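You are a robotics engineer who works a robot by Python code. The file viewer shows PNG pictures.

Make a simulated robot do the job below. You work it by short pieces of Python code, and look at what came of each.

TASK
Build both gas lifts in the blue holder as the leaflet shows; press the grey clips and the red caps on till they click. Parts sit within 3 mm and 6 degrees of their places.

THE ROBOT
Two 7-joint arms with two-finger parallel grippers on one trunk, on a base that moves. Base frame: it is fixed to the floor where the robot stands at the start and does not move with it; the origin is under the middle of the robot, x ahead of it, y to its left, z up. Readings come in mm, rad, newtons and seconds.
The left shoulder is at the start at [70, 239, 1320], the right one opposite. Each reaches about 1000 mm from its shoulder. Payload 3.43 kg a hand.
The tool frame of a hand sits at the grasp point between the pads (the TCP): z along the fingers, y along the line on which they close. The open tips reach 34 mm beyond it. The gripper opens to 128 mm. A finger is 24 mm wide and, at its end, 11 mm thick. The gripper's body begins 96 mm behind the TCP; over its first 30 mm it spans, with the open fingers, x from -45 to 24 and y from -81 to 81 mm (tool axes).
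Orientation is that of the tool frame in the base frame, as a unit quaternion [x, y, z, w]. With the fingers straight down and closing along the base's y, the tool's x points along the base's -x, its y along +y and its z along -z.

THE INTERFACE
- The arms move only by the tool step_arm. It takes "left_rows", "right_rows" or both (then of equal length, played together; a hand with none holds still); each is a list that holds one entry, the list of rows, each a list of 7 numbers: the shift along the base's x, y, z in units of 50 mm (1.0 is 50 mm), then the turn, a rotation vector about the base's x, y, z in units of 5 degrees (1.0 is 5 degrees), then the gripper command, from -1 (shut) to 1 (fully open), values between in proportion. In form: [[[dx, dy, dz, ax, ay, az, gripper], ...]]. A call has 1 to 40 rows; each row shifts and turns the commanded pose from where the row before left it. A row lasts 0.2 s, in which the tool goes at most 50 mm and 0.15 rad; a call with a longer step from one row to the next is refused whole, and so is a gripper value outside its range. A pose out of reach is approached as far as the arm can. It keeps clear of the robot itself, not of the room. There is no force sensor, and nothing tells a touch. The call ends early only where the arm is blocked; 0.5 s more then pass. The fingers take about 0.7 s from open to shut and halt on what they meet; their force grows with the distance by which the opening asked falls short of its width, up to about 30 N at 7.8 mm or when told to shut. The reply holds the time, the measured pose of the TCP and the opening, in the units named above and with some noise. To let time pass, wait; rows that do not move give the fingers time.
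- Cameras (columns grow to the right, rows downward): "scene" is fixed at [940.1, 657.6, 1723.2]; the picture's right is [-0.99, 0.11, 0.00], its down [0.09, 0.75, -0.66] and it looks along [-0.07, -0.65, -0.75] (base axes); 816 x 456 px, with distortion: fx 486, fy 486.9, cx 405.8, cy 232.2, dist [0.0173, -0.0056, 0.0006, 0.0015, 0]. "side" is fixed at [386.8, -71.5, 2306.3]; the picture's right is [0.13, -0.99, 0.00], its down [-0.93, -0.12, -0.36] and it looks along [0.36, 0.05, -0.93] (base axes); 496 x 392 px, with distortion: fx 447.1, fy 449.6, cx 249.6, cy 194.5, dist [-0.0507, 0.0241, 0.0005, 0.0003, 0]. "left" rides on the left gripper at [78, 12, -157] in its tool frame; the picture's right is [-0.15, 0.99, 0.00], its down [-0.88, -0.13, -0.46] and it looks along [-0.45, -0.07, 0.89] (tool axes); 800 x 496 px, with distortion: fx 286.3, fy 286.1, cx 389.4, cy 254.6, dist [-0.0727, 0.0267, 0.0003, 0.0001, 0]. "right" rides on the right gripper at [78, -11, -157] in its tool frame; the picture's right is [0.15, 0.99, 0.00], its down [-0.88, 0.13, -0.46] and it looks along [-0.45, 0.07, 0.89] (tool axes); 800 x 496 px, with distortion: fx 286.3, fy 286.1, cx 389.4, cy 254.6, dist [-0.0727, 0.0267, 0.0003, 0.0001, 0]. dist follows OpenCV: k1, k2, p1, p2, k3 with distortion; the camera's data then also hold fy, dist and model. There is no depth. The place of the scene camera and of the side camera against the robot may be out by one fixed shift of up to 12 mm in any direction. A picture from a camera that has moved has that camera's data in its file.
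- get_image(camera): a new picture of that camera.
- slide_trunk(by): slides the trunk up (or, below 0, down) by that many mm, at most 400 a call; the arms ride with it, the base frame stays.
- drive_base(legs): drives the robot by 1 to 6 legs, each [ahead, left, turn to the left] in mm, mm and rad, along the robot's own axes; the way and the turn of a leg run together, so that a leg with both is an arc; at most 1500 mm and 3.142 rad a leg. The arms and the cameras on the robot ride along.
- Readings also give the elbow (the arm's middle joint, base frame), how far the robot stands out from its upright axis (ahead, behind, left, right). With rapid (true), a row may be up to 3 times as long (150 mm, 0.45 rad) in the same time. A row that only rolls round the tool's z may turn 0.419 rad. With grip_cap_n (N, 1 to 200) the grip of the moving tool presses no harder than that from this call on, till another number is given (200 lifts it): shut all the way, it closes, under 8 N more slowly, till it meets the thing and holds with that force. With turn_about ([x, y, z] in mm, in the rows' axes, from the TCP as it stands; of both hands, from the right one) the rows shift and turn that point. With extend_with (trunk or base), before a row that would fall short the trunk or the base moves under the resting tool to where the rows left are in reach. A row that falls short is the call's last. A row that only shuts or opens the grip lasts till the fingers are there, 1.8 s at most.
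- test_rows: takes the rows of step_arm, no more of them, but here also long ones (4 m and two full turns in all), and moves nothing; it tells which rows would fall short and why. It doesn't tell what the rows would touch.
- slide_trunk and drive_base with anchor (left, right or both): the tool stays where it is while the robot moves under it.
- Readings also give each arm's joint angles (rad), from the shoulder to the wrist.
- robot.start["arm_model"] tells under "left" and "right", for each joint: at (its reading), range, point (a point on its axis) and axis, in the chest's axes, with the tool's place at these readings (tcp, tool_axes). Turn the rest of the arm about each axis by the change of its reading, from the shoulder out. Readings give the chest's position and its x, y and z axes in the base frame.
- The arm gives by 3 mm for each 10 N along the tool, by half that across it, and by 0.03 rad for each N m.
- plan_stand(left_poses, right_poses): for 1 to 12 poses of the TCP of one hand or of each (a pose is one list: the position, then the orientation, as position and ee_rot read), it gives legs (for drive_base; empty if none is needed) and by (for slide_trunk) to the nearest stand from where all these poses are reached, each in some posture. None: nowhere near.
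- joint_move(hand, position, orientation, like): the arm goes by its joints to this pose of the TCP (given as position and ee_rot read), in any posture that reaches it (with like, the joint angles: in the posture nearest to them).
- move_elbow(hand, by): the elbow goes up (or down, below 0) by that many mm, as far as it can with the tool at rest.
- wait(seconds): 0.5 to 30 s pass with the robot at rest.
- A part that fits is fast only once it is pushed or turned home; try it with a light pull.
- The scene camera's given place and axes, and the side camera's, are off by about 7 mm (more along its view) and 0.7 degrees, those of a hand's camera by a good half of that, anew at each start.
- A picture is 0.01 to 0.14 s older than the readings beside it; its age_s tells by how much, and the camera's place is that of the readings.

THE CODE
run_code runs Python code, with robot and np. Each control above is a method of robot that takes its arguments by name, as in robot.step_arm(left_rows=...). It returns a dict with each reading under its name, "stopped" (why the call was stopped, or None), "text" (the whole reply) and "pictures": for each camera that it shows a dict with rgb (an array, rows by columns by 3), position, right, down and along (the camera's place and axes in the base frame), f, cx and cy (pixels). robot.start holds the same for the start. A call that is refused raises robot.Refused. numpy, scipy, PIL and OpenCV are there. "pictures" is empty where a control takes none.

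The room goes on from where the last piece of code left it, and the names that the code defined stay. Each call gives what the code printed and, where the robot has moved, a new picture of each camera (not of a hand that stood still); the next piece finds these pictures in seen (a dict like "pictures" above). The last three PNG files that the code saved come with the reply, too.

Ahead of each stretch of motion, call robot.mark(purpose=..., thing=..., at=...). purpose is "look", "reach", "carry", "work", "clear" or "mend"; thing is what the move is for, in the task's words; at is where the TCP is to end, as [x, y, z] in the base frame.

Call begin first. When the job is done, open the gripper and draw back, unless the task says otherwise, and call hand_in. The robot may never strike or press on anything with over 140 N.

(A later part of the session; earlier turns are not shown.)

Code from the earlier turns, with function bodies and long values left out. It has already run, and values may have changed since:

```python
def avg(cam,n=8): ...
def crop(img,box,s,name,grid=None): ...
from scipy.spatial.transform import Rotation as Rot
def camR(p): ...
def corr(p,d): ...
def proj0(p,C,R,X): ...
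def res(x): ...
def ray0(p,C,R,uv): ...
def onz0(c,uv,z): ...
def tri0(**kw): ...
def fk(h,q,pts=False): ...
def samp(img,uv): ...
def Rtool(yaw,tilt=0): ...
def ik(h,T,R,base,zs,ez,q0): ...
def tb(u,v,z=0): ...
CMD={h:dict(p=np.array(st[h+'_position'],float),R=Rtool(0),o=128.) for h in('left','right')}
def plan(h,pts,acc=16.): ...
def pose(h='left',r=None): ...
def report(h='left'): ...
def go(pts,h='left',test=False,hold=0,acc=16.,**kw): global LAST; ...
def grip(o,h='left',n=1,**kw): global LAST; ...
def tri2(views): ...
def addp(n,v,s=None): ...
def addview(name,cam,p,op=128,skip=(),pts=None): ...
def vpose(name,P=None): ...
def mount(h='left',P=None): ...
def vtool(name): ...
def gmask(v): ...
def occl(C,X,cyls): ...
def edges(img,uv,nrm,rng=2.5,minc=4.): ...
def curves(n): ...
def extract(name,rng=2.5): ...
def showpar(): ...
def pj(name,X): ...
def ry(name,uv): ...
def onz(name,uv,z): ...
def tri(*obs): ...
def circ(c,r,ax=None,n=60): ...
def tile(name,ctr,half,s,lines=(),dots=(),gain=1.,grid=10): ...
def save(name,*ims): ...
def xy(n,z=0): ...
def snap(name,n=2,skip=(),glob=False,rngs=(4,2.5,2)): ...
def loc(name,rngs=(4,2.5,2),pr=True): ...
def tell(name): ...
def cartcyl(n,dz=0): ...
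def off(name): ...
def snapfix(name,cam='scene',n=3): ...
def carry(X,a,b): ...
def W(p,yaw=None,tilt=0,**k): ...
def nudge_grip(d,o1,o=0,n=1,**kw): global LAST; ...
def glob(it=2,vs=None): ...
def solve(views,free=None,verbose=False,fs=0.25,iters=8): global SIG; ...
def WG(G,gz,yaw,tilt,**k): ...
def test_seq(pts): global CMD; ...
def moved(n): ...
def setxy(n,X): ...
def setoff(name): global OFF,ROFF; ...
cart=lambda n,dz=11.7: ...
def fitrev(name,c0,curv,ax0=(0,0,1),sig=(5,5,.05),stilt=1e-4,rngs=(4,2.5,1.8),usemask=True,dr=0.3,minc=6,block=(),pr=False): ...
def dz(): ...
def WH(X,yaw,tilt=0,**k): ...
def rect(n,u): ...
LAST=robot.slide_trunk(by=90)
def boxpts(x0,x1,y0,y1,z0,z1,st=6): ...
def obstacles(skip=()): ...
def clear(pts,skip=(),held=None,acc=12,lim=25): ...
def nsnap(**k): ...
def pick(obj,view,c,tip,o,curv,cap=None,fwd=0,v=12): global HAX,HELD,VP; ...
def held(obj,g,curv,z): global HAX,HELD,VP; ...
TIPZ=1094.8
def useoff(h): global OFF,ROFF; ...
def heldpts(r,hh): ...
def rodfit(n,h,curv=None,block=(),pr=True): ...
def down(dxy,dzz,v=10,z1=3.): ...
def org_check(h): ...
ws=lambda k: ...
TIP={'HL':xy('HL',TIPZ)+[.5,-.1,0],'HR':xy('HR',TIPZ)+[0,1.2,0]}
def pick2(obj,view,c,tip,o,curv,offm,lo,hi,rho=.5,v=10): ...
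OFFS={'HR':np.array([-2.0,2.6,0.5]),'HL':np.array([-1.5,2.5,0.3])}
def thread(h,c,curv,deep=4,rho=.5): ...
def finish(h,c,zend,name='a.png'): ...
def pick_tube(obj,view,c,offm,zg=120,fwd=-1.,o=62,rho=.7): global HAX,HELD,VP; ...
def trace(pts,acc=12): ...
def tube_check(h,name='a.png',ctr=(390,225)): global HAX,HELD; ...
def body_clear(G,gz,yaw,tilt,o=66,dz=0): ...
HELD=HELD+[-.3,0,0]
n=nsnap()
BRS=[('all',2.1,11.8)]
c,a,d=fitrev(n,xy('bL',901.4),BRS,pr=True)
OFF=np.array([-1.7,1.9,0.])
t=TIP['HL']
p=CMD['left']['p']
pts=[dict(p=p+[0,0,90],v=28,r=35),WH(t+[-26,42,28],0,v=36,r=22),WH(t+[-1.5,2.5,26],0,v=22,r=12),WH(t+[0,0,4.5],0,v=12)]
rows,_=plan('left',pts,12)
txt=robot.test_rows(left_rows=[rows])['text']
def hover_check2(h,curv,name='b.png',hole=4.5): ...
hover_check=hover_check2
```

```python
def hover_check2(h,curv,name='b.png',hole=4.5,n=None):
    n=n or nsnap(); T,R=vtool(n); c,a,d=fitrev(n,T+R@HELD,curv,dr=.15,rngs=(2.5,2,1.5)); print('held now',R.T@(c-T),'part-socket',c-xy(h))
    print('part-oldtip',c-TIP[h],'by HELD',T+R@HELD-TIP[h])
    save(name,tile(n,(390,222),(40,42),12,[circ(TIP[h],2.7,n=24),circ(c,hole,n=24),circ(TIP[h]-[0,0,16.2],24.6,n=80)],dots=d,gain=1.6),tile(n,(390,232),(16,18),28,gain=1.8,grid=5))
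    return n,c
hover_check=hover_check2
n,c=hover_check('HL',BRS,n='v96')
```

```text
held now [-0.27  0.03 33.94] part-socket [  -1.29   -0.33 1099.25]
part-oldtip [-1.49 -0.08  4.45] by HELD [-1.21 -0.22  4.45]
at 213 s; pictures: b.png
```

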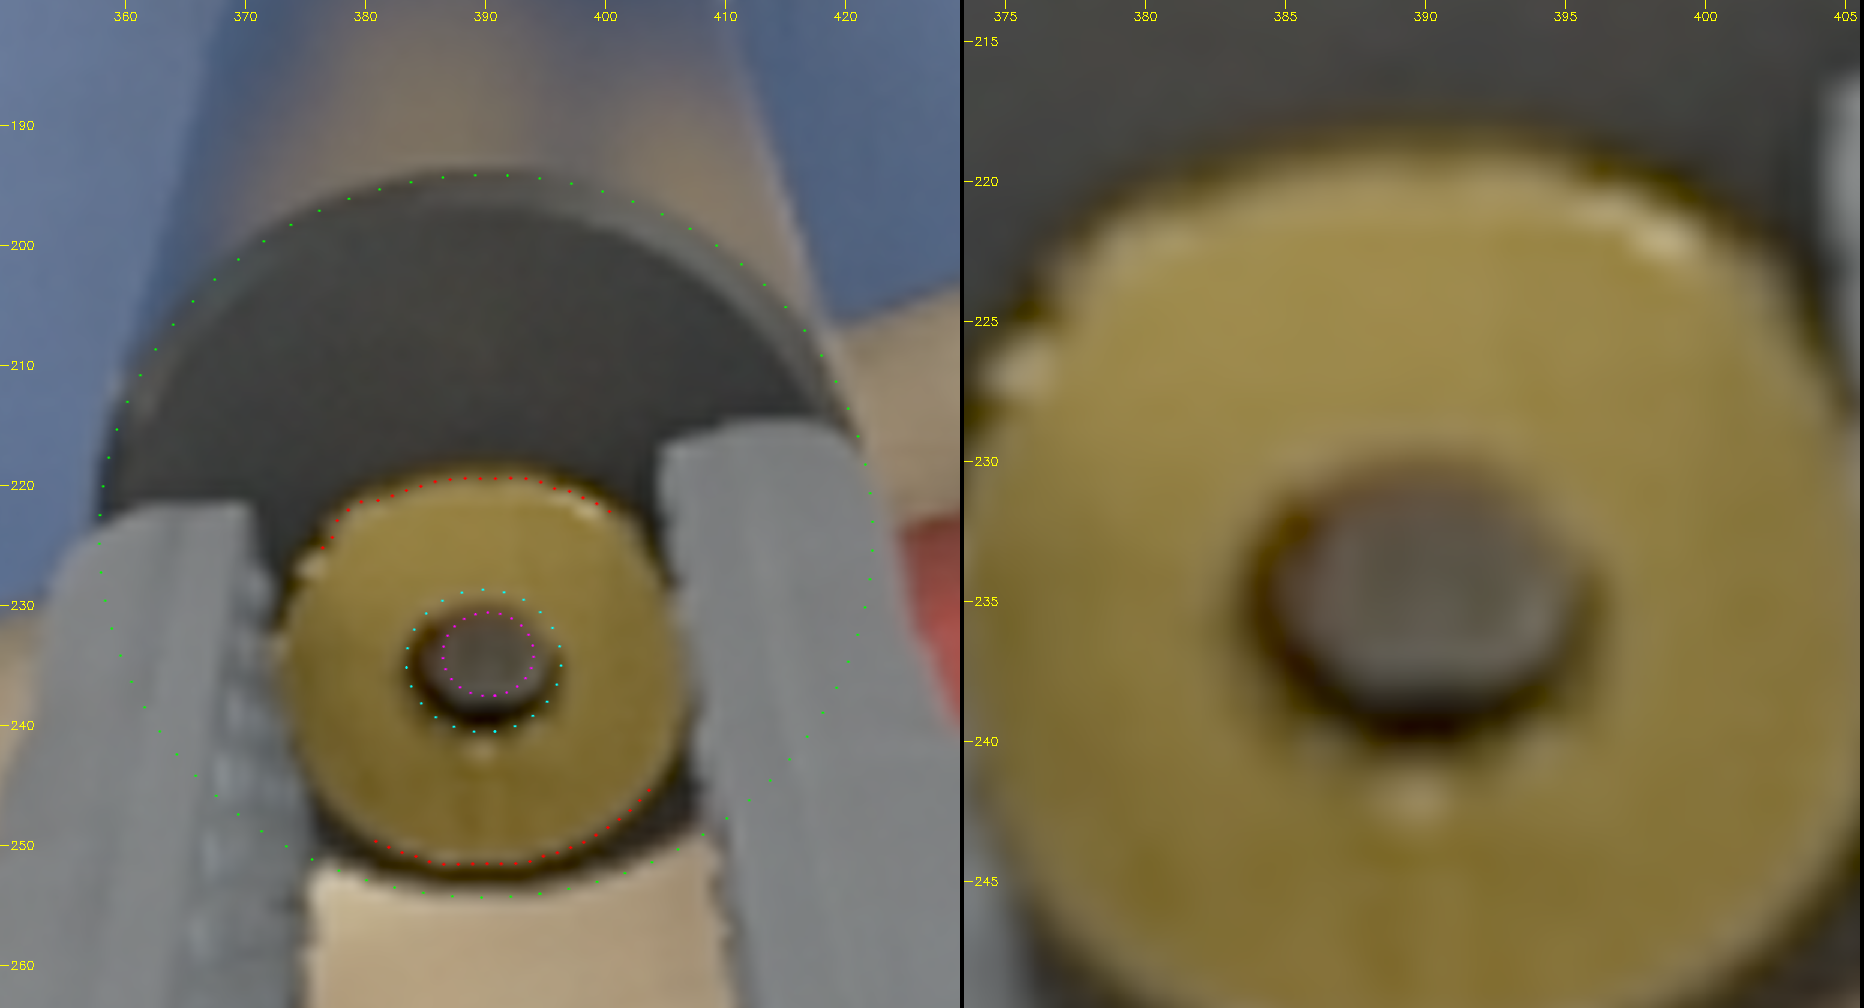

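```python
T,R=vtool(n); c=T+R@HELD
n,c=thread('HL',c,BRS)
T,R=vtool(n); c=T+R@HELD
c=finish('HL',c,1083.8)
```

```text
t 214.6 stop None pos [ 783.    96.4 1125.3] err [-2.05  1.63  0.53] rot err deg [ 0.05 -0.09  0.01] open 22.9 q [1.374, 1.101, -1.485, 2.286, -1.703, 1.56, -1.672] elb [708.7, 428.9, 1371.3] chest [267.1, -72.6, 1411.3]
v97 145 med px 0.114 [-0.34  0.21  1.2   0.01 -0.72 -1.49]
v97 vis TCP [ 782.73   96.39 1124.96] vis-cmd [-2.32  1.62  0.2 ] [ 0.04 -0.1   0.01] vis-read [-0.27 -0.01 -0.34] [-0.01 -0.02  0.  ]
held now [-0.28  0.06 33.94] part-socket [  -0.01   -0.27 1091.02]
part-oldtip [-0.21 -0.02 -3.78] by HELD [ 0.06 -0.18 -3.78]
t 215.3 stop None pos [ 780.9   95.1 1118.2] err [-3.66  0.34  0.52] rot err deg [ 0.05 -0.2   0.01] open 22.9 q [1.358, 1.1, -1.492, 2.288, -1.723, 1.55, -1.669] elb [712.7, 431.0, 1368.0] chest [267.2, -72.6, 1411.3]
v98 147 med px 0.167 [ 0.02 -0.01  0.87  0.73  0.18  0.61]
v98 vis TCP [ 781.62   96.15 1117.35] vis-cmd [-2.94  1.39 -0.33] [ 0.03 -0.17  0.01] vis-read [ 0.72  1.05 -0.85] [-0.02  0.03  0.01]
end [  -1.02   -0.43 1083.41]
at 215 s; pictures: scene, left, side, b.png, a.png
```

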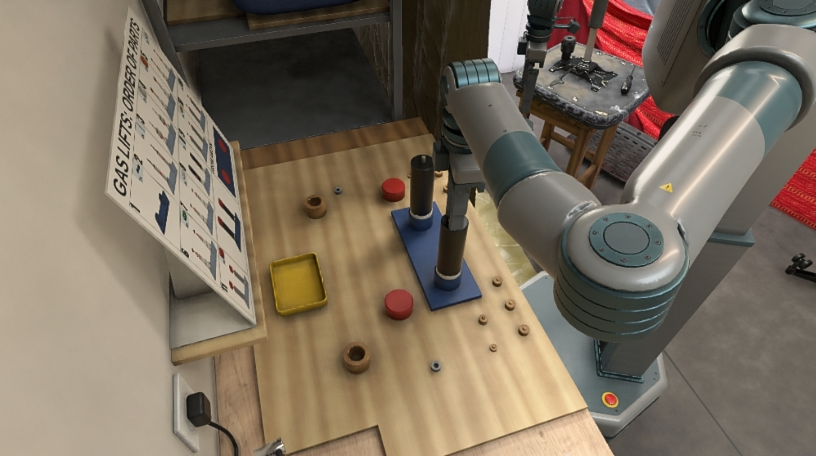

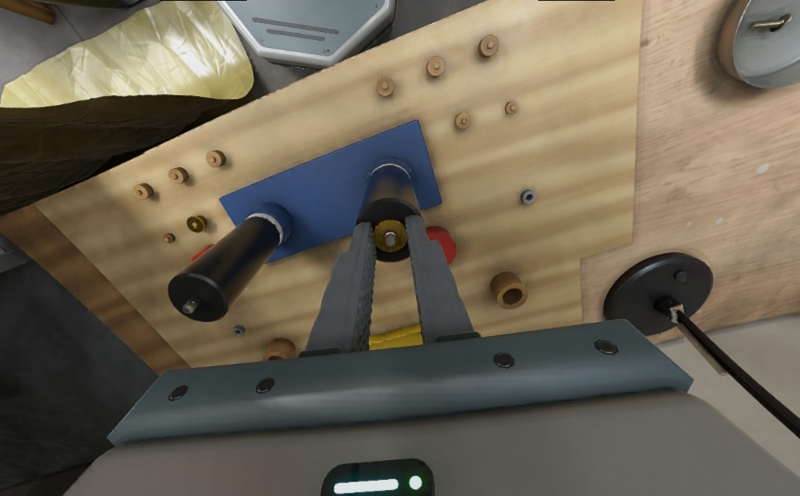

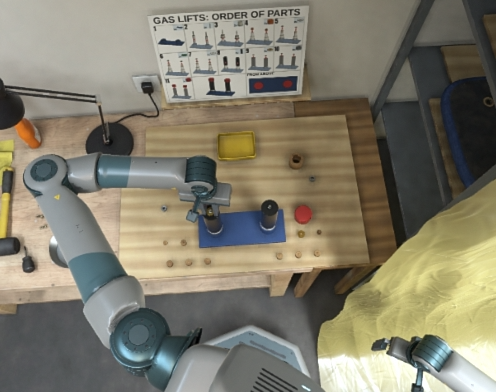

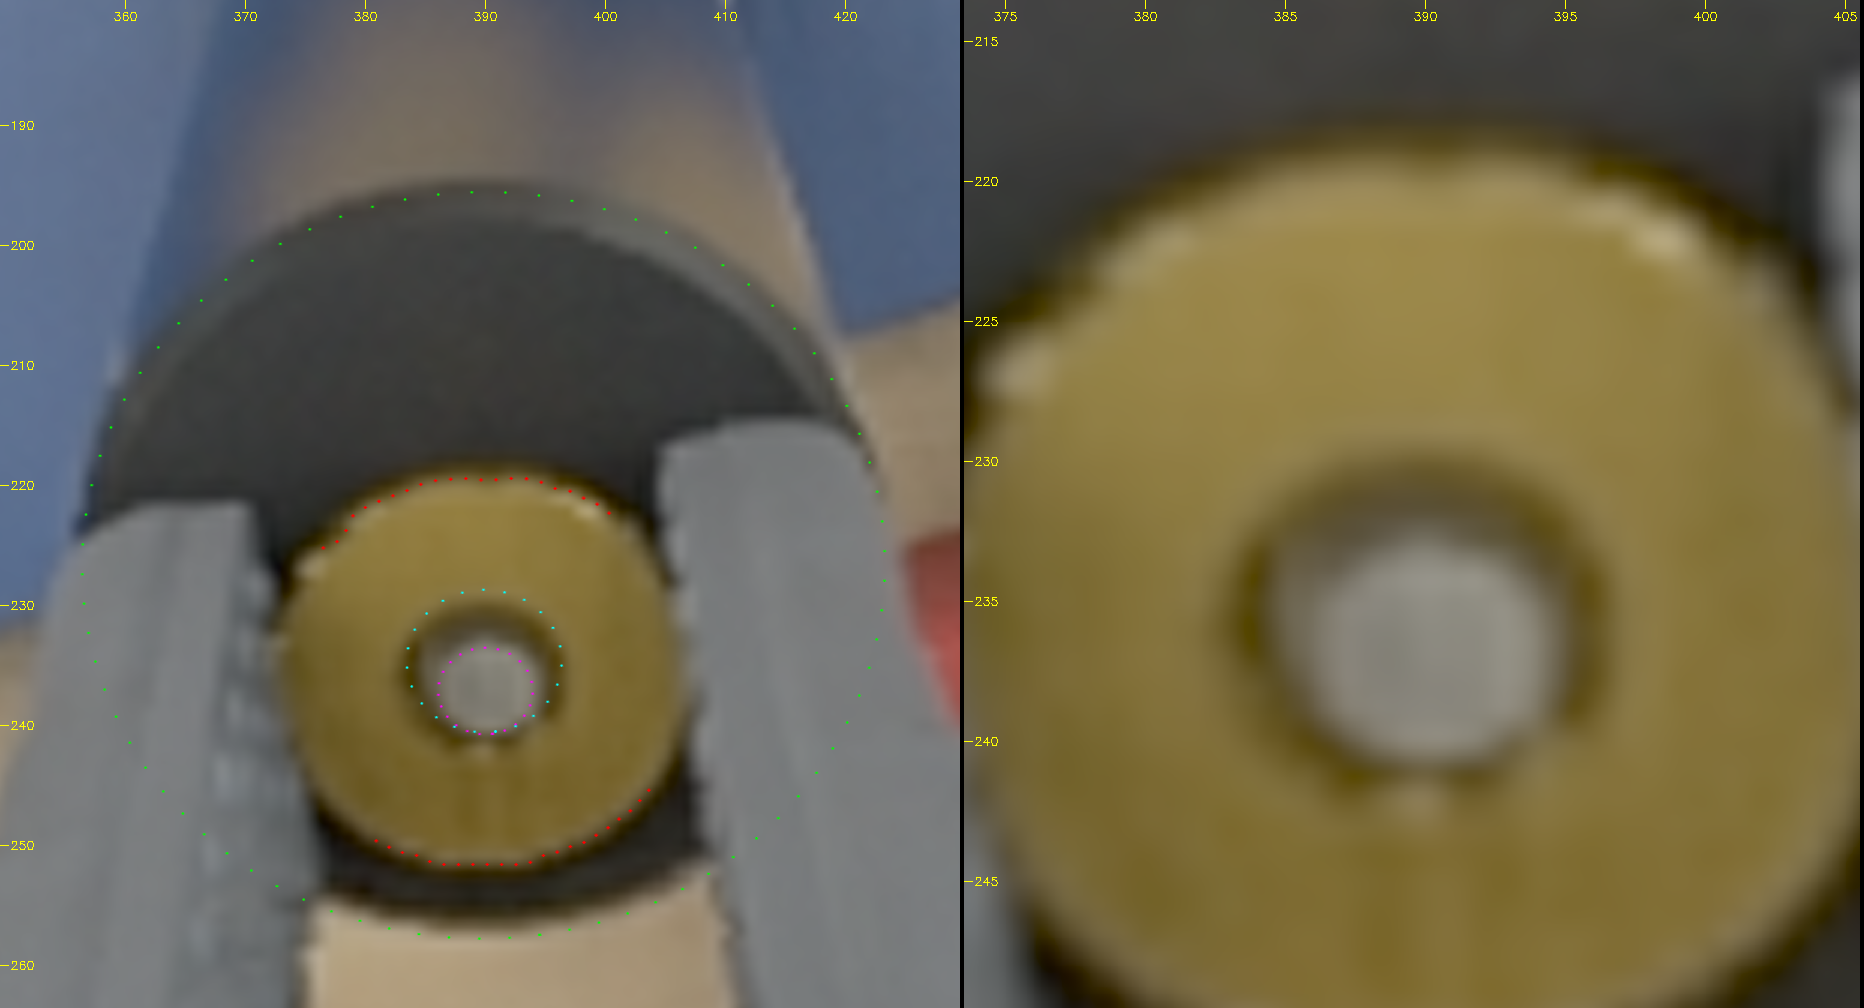

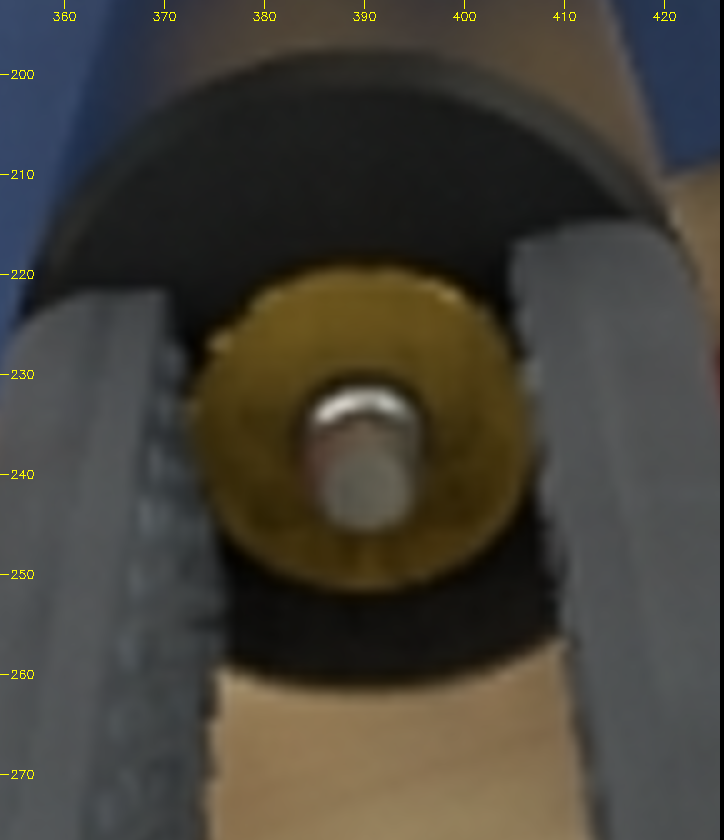

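```python
OFF=np.array([-2,1.3,-.6]); ROFF=Rot.from_rotvec(np.radians([.1,.1,.1])).as_matrix()
p=CMD['left']['p']; s=xy('bR',962)
for YB in (50,58):
    pts=[dict(p=p+[-3,0,30],v=20,r=16),W([782,-95,1150],32,0,v=46,r=40),W(s+[0,-4,135],YB,0,v=40,r=40),W(s+[0,0,40],YB,v=36,r=14),W(s,YB,v=20)]
    o_=CMD['left']['o']; CMD['left']['o']=42; LAST['left_opening']=42
    clear(pts+[W(s-[0,0,28],YB,v=12)],skip=('bR',),lim=35); go(pts,acc=12,test=True); CMD['left']['o']=o_; LAST['left_opening']=22.9
print(trace(pts).round(0))
```

```text
18 rows; clearances {('fing', 'HL0'): (-0.5, 0), ('fing', 'HL1'): (10.6, 2), ('fing', 'HR0'): (19.5, 8), ('fing', 'HR1'): (16.9, 6), ('body', 'HR0'): (22.5, 17), ('fing', 'capR'): (5.6, 16), ('body', 'HR1'): (34.9, 18)}
16 every row is in reach
19 rows; clearances {('fing', 'HL0'): (-0.5, 0), ('fing', 'HL1'): (10.4, 2), ('fing', 'HR0'): (21.2, 8), ('fing', 'HR1'): (17.2, 6), ('body', 'HR0'): (29.9, 19), ('fing', 'capR'): (3.4, 17)}
17 every row is in reach
[[ 782.   96. 1123.]
 [ 780.   94. 1140.]
 [ 780.   77. 1147.]
 [ 780.   43. 1148.]
 [ 781.    0. 1149.]
 [ 781.  -44. 1149.]
 [ 783.  -86. 1146.]
 [ 787. -112. 1138.]
 [ 791. -135. 1126.]
 [ 796. -156. 1113.]
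 [ 800. -172. 1097.]
 [ 803. -182. 1067.]
 [ 803. -181. 1032.]
 [ 803. -180. 1005.]
 [ 803. -180.  985.]
 [ 803. -180.  968.]
 [ 803. -180.  962.]]
at 215 s; pictures: scene, side
```

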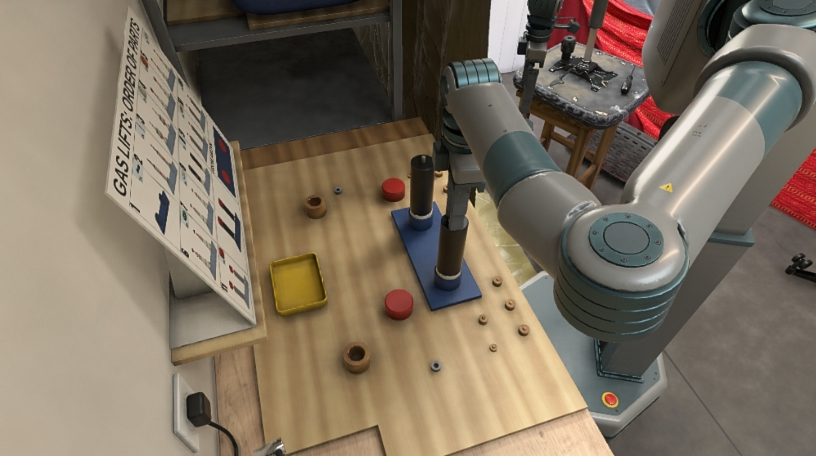

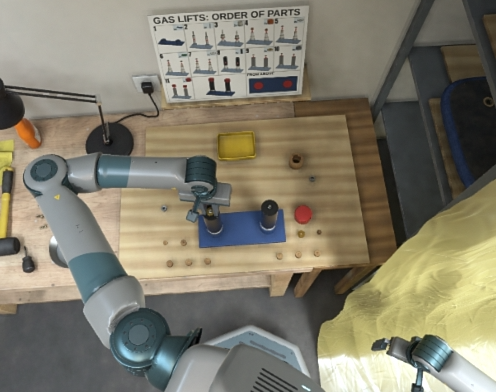

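```python
YB=48
pts=[dict(p=p+[-3,0,30],v=20,r=16),W([778,-95,1152],32,0,v=46,r=40),W(s+[-2,-4,135],YB,0,v=40,r=40),W(s+[0,0,40],YB,v=36,r=14,o=38),W(s,YB,v=20)]
robot.mark(purpose='clear',thing='brass washer (left lift)',at=[float(x) for x in p+OFF+[-3,0,30]])
grip(38)
n=nsnap(); save('b.png',tile(n,(390,230),(42,42),10,gain=1.5))
robot.mark(purpose='reach',thing='brass washer (right lift)',at=[802.6,-179.7,935])
clear(pts+[W(s-[0,0,28],YB,v=12,o=33)],skip=('bR',),lim=25)
go(pts,acc=12)
n=nsnap(); c,a,d=fitrev(n,xy('bR',901.4),BRS,pr=True)
save('a.png',tile(n,(390,215),(50,45),10,dots=d,gain=1.1))
```

```text
t 215.9 stop None pos [ 780.8   94.7 1118.3] err [-3.76 -0.06  0.62] rot err deg [ 0.16 -0.09  0.01] open 37.9 q [1.36, 1.098, -1.491, 2.286, -1.721, 1.552, -1.669] elb [710.5, 426.3, 1364.2] chest [267.1, -72.7, 1411.3]
v99 133 med px 0.161 [ 0.03 -0.09  0.74  0.58  0.31  0.67]
v99 vis TCP [ 781.46   95.8  1117.56] vis-cmd [-3.1   1.04 -0.13] [ 0.08 -0.12  0.  ] vis-read [ 0.66  1.1  -0.74] [-0.09 -0.03 -0.01]
18 rows; clearances {('fing', 'HL0'): (-0.5, 0), ('fing', 'HL1'): (9.6, 2), ('fing', 'HR1'): (19.4, 6), ('fing', 'HR0'): (21.9, 8), ('body', 'HR0'): (20.3, 15), ('fing', 'capR'): (7.8, 16)}
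t 220.3 stop None pos [ 800.1 -178.3  961. ] err [-4.54  2.69 -1.6 ] rot err deg [-0.05  0.16  0.  ] open 37.9 q [1.189, 0.386, -1.63, 1.723, -1.958, 1.426, -0.642] elb [798.3, 157.2, 1257.3] chest [266.8, -73.9, 1412.2]
v100 73 med px 0.189 [-1.7  -0.16  0.07  0.41 -1.35 -0.13]
v100 vis TCP [ 802.81 -179.42  960.1 ] vis-cmd [-1.83  1.57 -2.5 ] [-0.02  0.06 -0.02] vis-read [ 2.71 -1.12 -0.9 ] [ 0.04 -0.09 -0.02]
v100 c [ 802.43 -179.85  901.4 ] sd [0.11 0.09 0.05] tilt deg [-0. -0.] dr [0.24] med 0.21 [81]
at 220 s; pictures: scene, left, side, b.png, a.png
```

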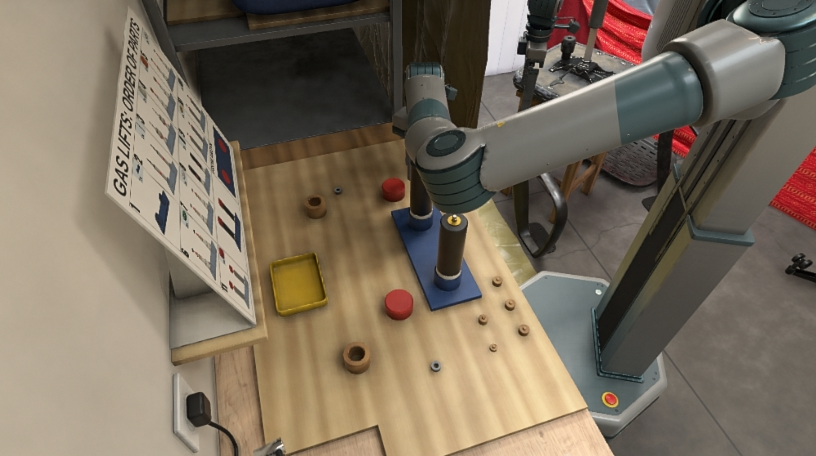

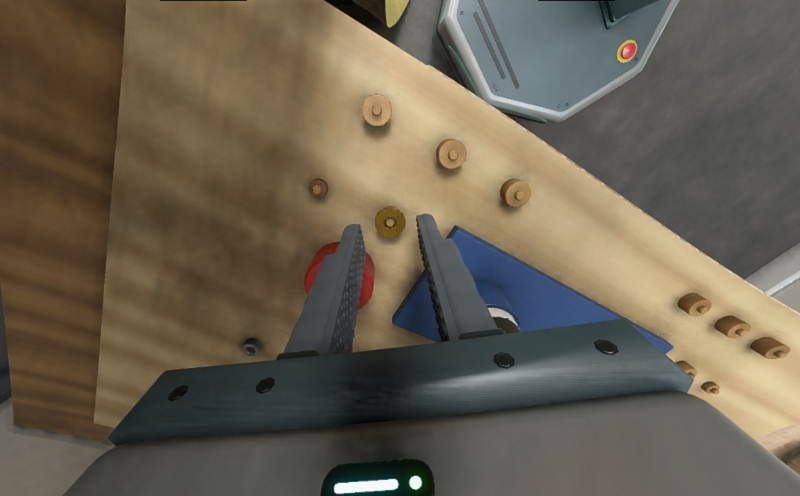

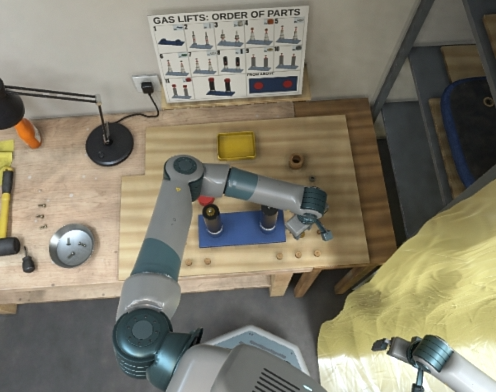

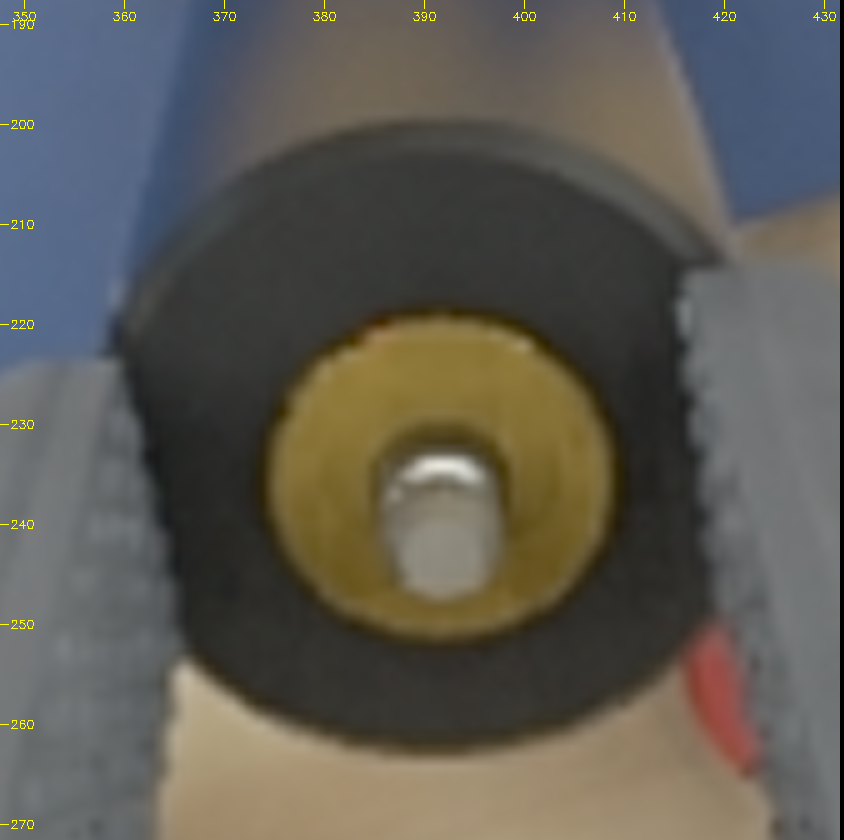

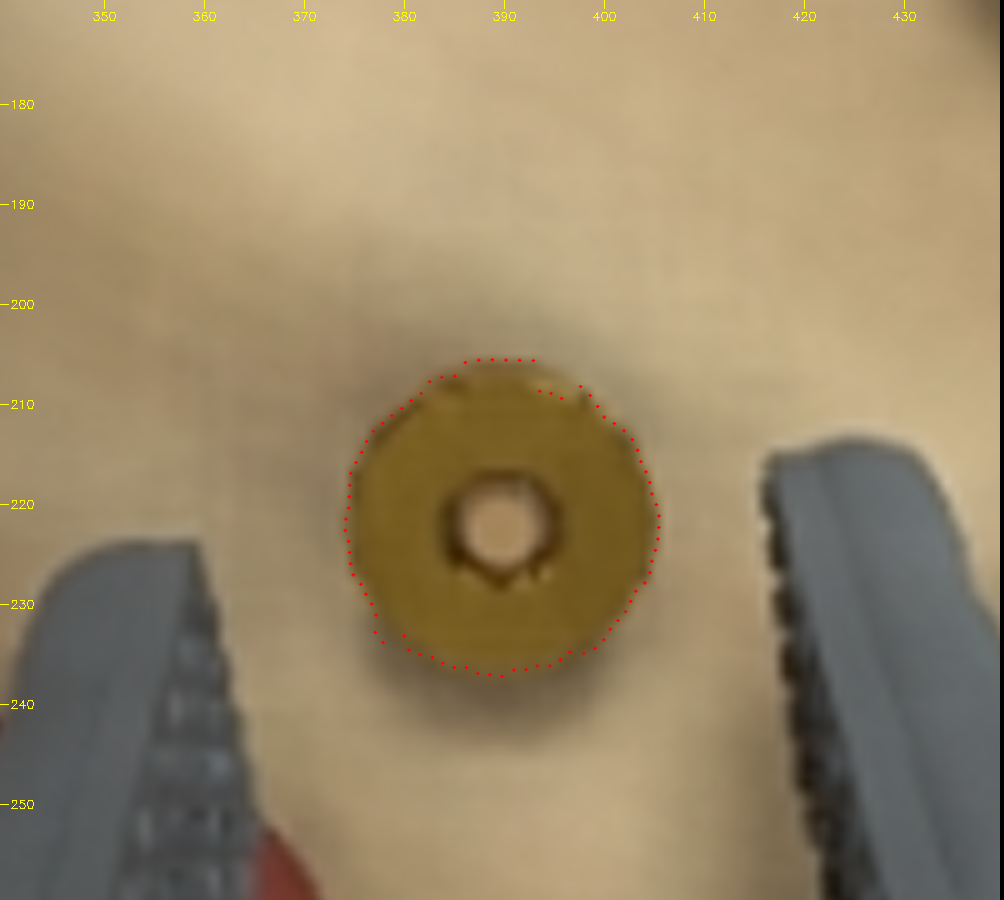

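```python
pick2('bR',n,c,-.9,33,BRS,np.array([-2.2,1.6,-1.0]),-3.2,1.0,v=12)
useoff('HR'); t=TIP['HR']=xy('HR',TIPZ)+[0,.6,0]; p=CMD['left']['p']
pts=[dict(p=p+[0,0,100],v=28,r=35),WH(t+[-7,-60,28],5,v=36,r=22),WH(t+[0,-3,26],0,v=22,r=12),WH(t+[0,0,4.5],0,v=12)]
clear(pts,held=heldpts(12,2.1),lim=30); go(pts,acc=12,test=True)
```

```text
t 221.8 stop None pos [ 801.6 -180.9  936.1] err [-2.84  0.53 -0.15] rot err deg [0.1 0.1 0. ] open 33.8 q [1.157, 0.374, -1.646, 1.681, -1.986, 1.396, -0.658] elb [793.8, 153.8, 1246.3] chest [266.8, -73.8, 1412.2]
v101 64 med px 0.199 [-1.94  0.3  -0.71 -0.36 -1.69 -0.25]
v101 vis TCP [ 802.7  -180.97  936.27] vis-cmd [-1.74  0.46  0.02] [0.03 0.04 0.05] vis-read [ 1.1  -0.07  0.17] [-0.07 -0.06  0.04]
part in tool before closing [-0.55  1.09 34.87]
t 222.4 stop None pos [ 801.3 -181.   936.1] err [-3.14  0.43 -0.15] rot err deg [0.2  0.15 0.  ] open 22.3 q [1.157, 0.372, -1.646, 1.681, -1.984, 1.396, -0.658] elb [793.8, 153.8, 1246.3] chest [266.9, -73.9, 1412.2]
v102 1 med px 0.640 [-0.09  0.09  0.02 -0.08 -0.09  0.05]
v102 vis TCP [ 801.01 -179.38  935.51] vis-cmd [-3.43  2.05 -0.73] [0.16 0.15 0.07] vis-read [-0.29  1.62 -0.59] [-0.05  0.01  0.07]
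v102 c [ 801.84 -179.11  901.4 ] sd [0.18 0.17 0.05] tilt deg [ 0. -0.] dr [0.21] med 0.27 [44]
HELD [-0.75 -0.48 34.11]
17 rows; clearances {('fing', 'capR'): (12.1, 1), ('body', 'HR0'): (19.8, 2), ('held', 'capR'): (24.8, 1), ('fing', 'HR0'): (15.8, 17), ('fing', 'HR1'): (6.4, 17), ('held', 'HR1'): (8.6, 17), ('held', 'HR0'): (18.3, 17)}
17 every row is in reach
at 222 s; pictures: scene, left, side, a.png
```

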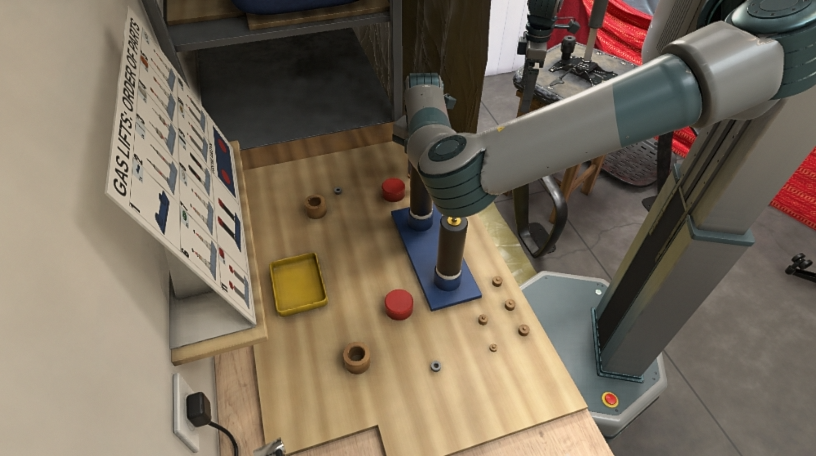

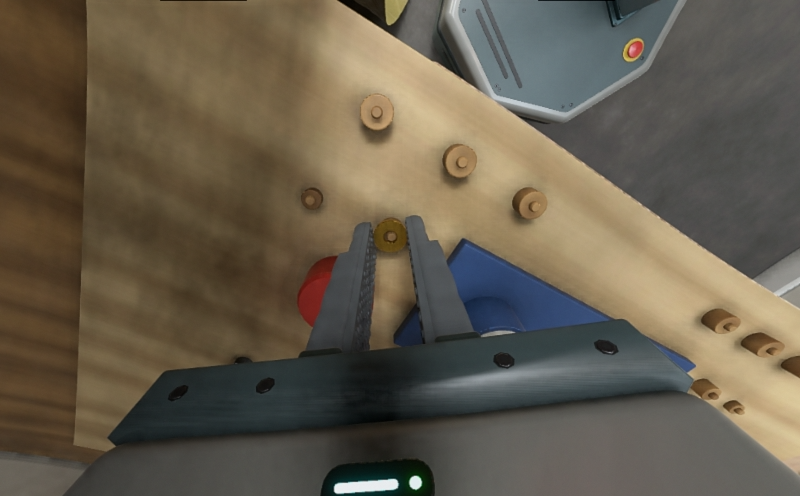

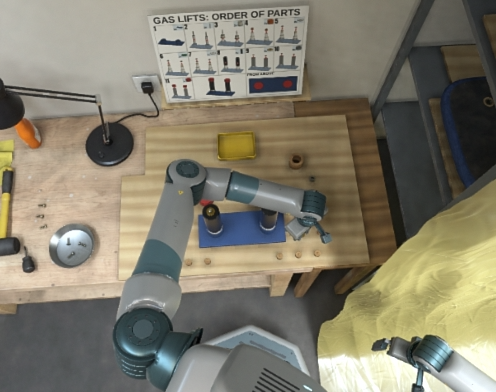

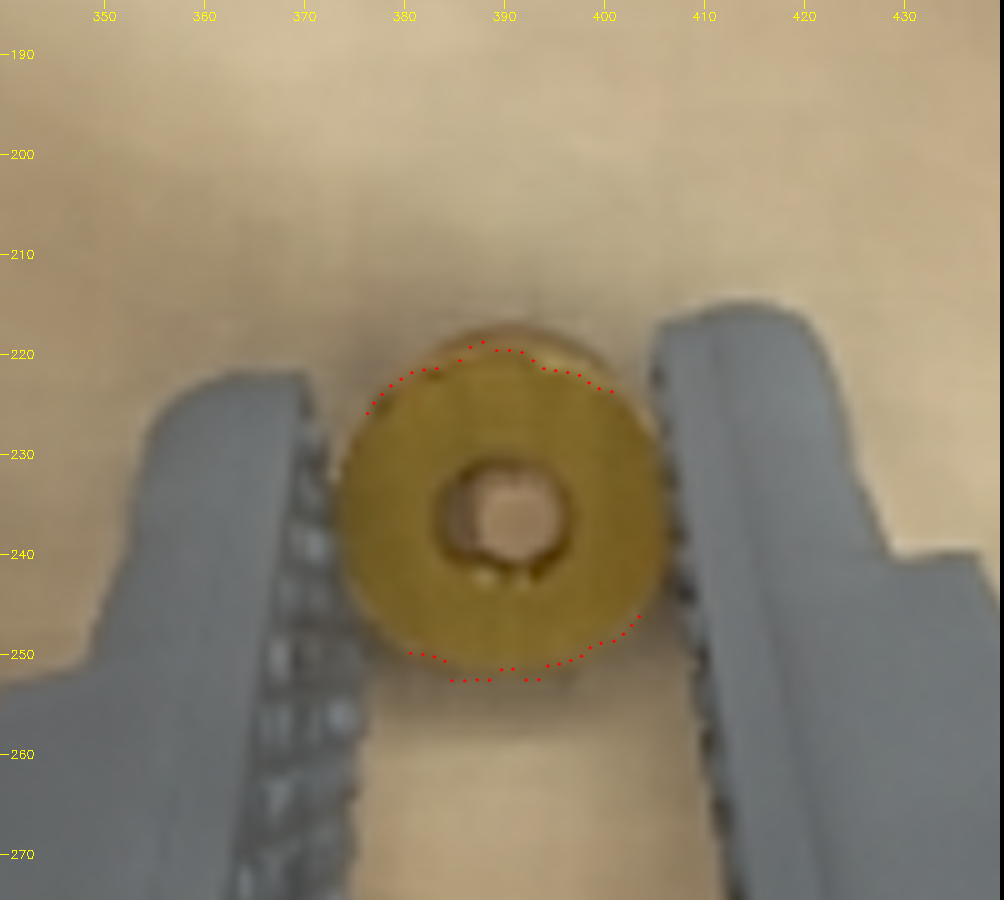

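```python
HELD=np.array([-1.2,.1,34.7])
pts=[dict(p=p+[0,0,100],v=28,r=35),WH(t+[-7,-62,28],5,v=36,r=22),WH(t+[0,-3,26],0,v=22,r=12),WH(t+[0,0,4.5],0,v=12)]
robot.mark(purpose='carry',thing='brass washer (right lift)',at=[815,-69.4,1118])
go(pts,acc=12)
BRS2=[('far',2.1,11.8),('near',0,12)]
n,c=hover_check('HR',BRS2)
```

```text
t 226.5 stop None pos [ 814.6  -70.2 1135.4] err [-2.36  1.9   1.9 ] rot err deg [-0.17  0.08  0.21] open 22.3 q [1.438, 0.675, -1.511, 2.042, -1.676, 1.59, -1.485] elb [803.6, 269.6, 1365.4] chest [267.2, -73.3, 1411.7]
v103 187 med px 0.121 [ 0.41 -0.06  0.54  0.41  0.77  0.13]
v103 vis TCP [ 814.24  -68.84 1135.35] vis-cmd [-2.73  3.25  1.85] [-0.16  0.01  0.3 ] vis-read [-0.36  1.36 -0.05] [ 0.02 -0.07  0.08]
held now [-1.46  0.05 34.7 ] part-socket [  -0.43    1.02 1100.66]
part-oldtip [-0.43  0.42  5.86] by HELD [-0.68  0.47  5.86]
at 227 s; pictures: scene, left, side, b.png
```

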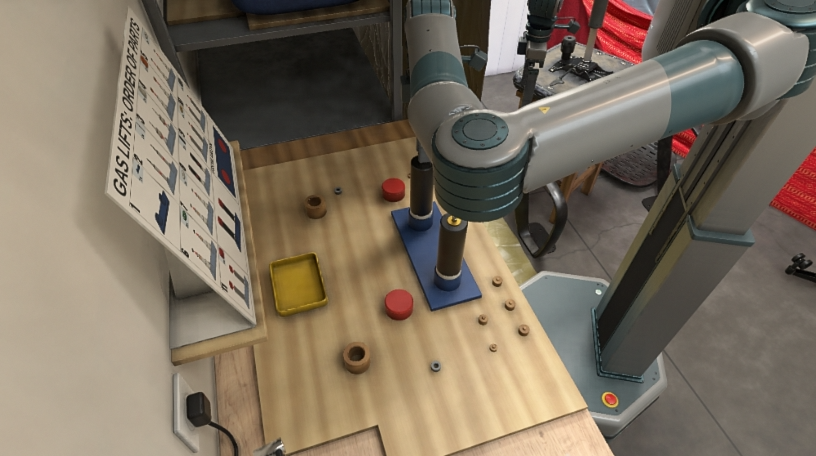

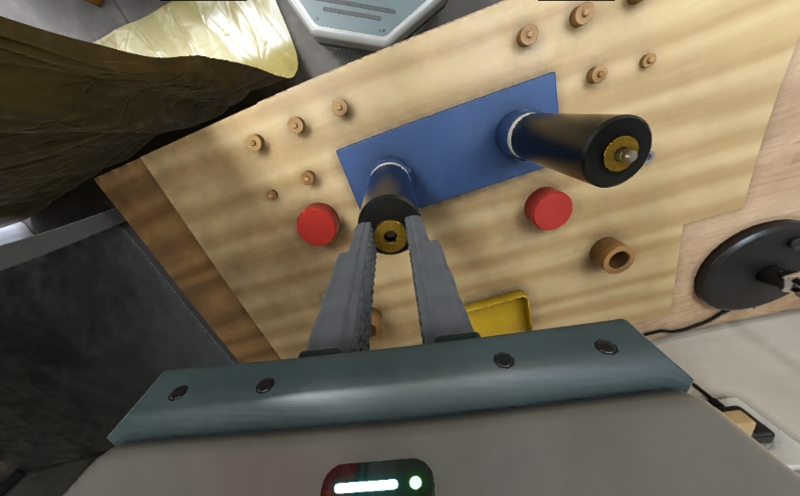

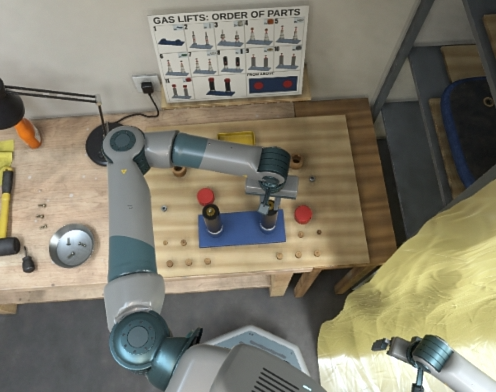

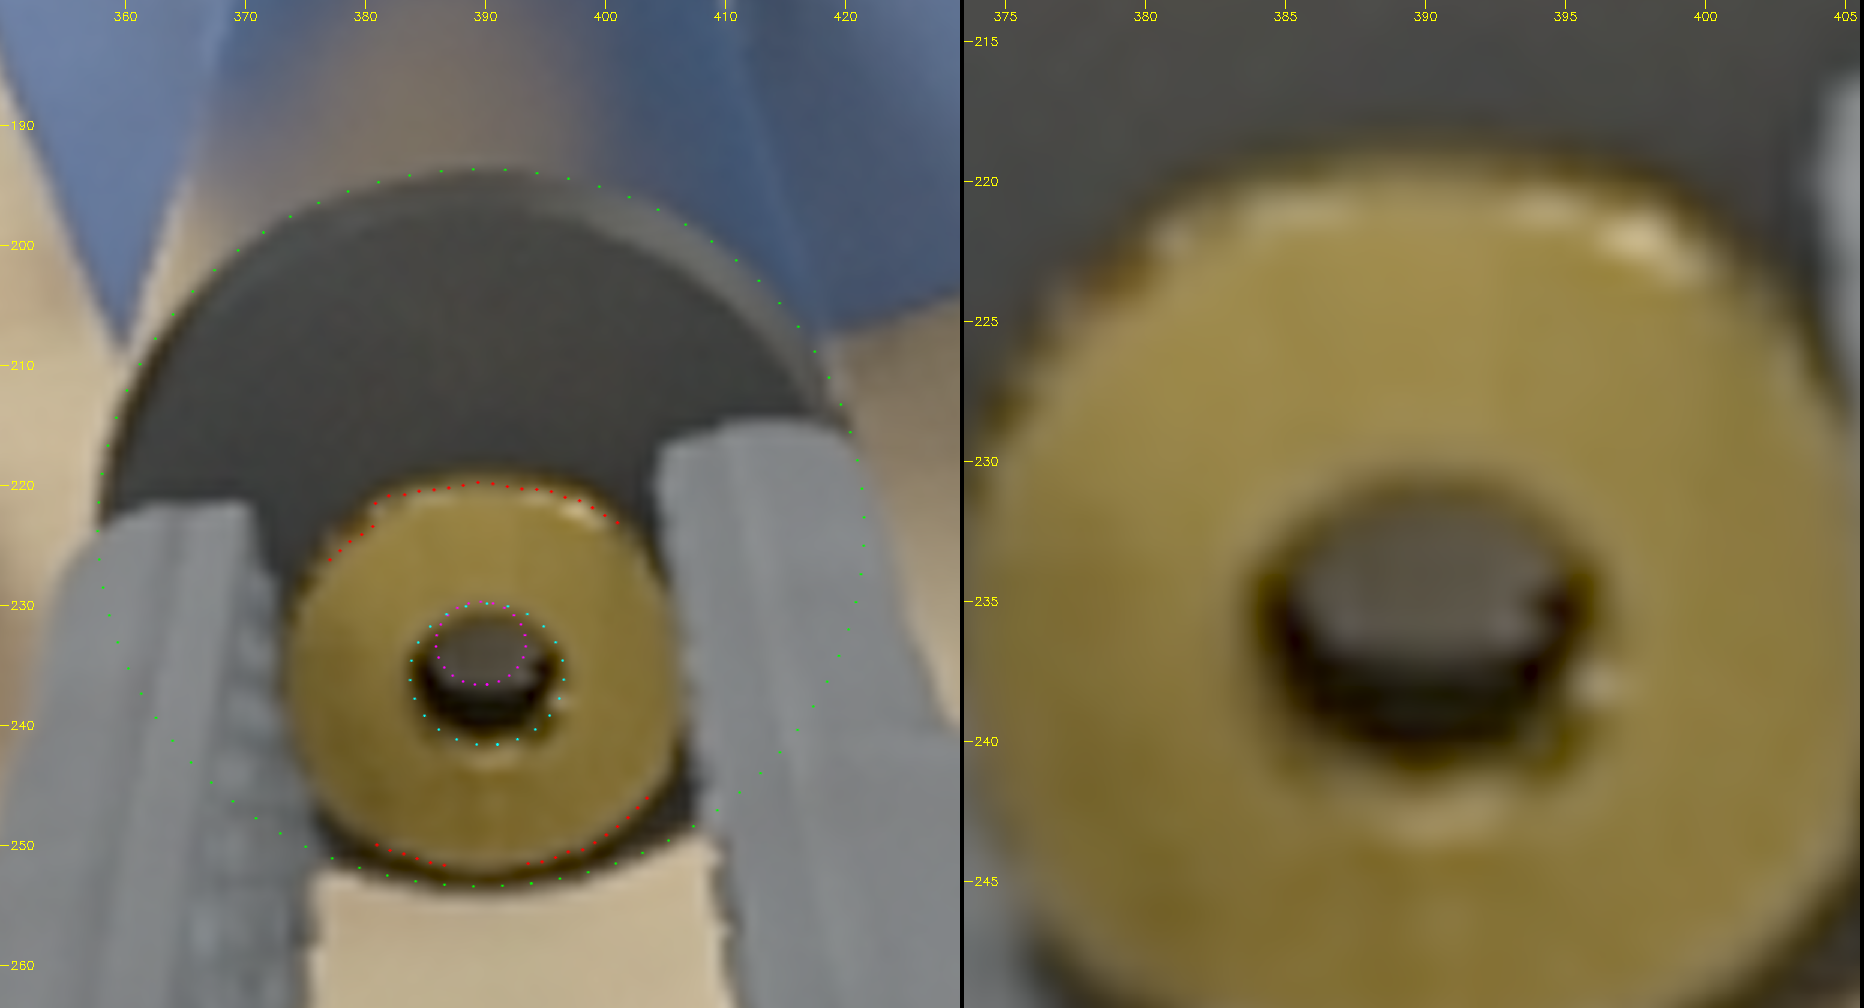

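```python
T,R=vtool(n); c=T+R@HELD
n,c=thread('HR',c,BRS2)
T,R=vtool(n); c=T+R@HELD
c=finish('HR',c,1083.2)
```

```text
t 227.7 stop None pos [ 815.5  -69.8 1125.4] err [-1.78  2.43  1.08] rot err deg [-0.17  0.08  0.21] open 22.3 q [1.436, 0.674, -1.539, 2.033, -1.691, 1.566, -1.487] elb [805.4, 272.2, 1366.6] chest [267.0, -74.6, 1411.7]
v104 191 med px 0.107 [-0.2   0.21  0.43 -0.04 -0.55 -0.35]
v104 vis TCP [ 815.34  -69.47 1125.28] vis-cmd [-1.94  2.76  0.96] [-0.14  0.01  0.34] vis-read [-0.16  0.33 -0.12] [ 0.03 -0.07  0.13]
held now [-1.55  0.08 34.7 ] part-socket [   0.77    0.42 1090.58]
part-oldtip [ 0.77 -0.18 -4.22] by HELD [ 0.42 -0.16 -4.22]
t 228.5 stop None pos [ 814.1  -69.5 1118.6] err [-2.8   2.46  1.34] rot err deg [-0.06  0.08  0.21] open 22.3 q [1.424, 0.674, -1.545, 2.037, -1.707, 1.559, -1.485] elb [801.5, 273.2, 1361.9] chest [267.1, -74.7, 1411.7]
v105 185 med px 0.112 [ 0.14  1.16 -0.11 -1.25 -0.02 -1.16]
v105 vis TCP [ 813.93  -69.3  1117.96] vis-cmd [-2.97  2.66  0.69] [-0.1  -0.05  0.32] vis-read [-0.17  0.2  -0.64] [-0.04 -0.13  0.11]
end [  -0.95    0.04 1083.26]
at 228 s; pictures: scene, left, side, b.png, a.png
```

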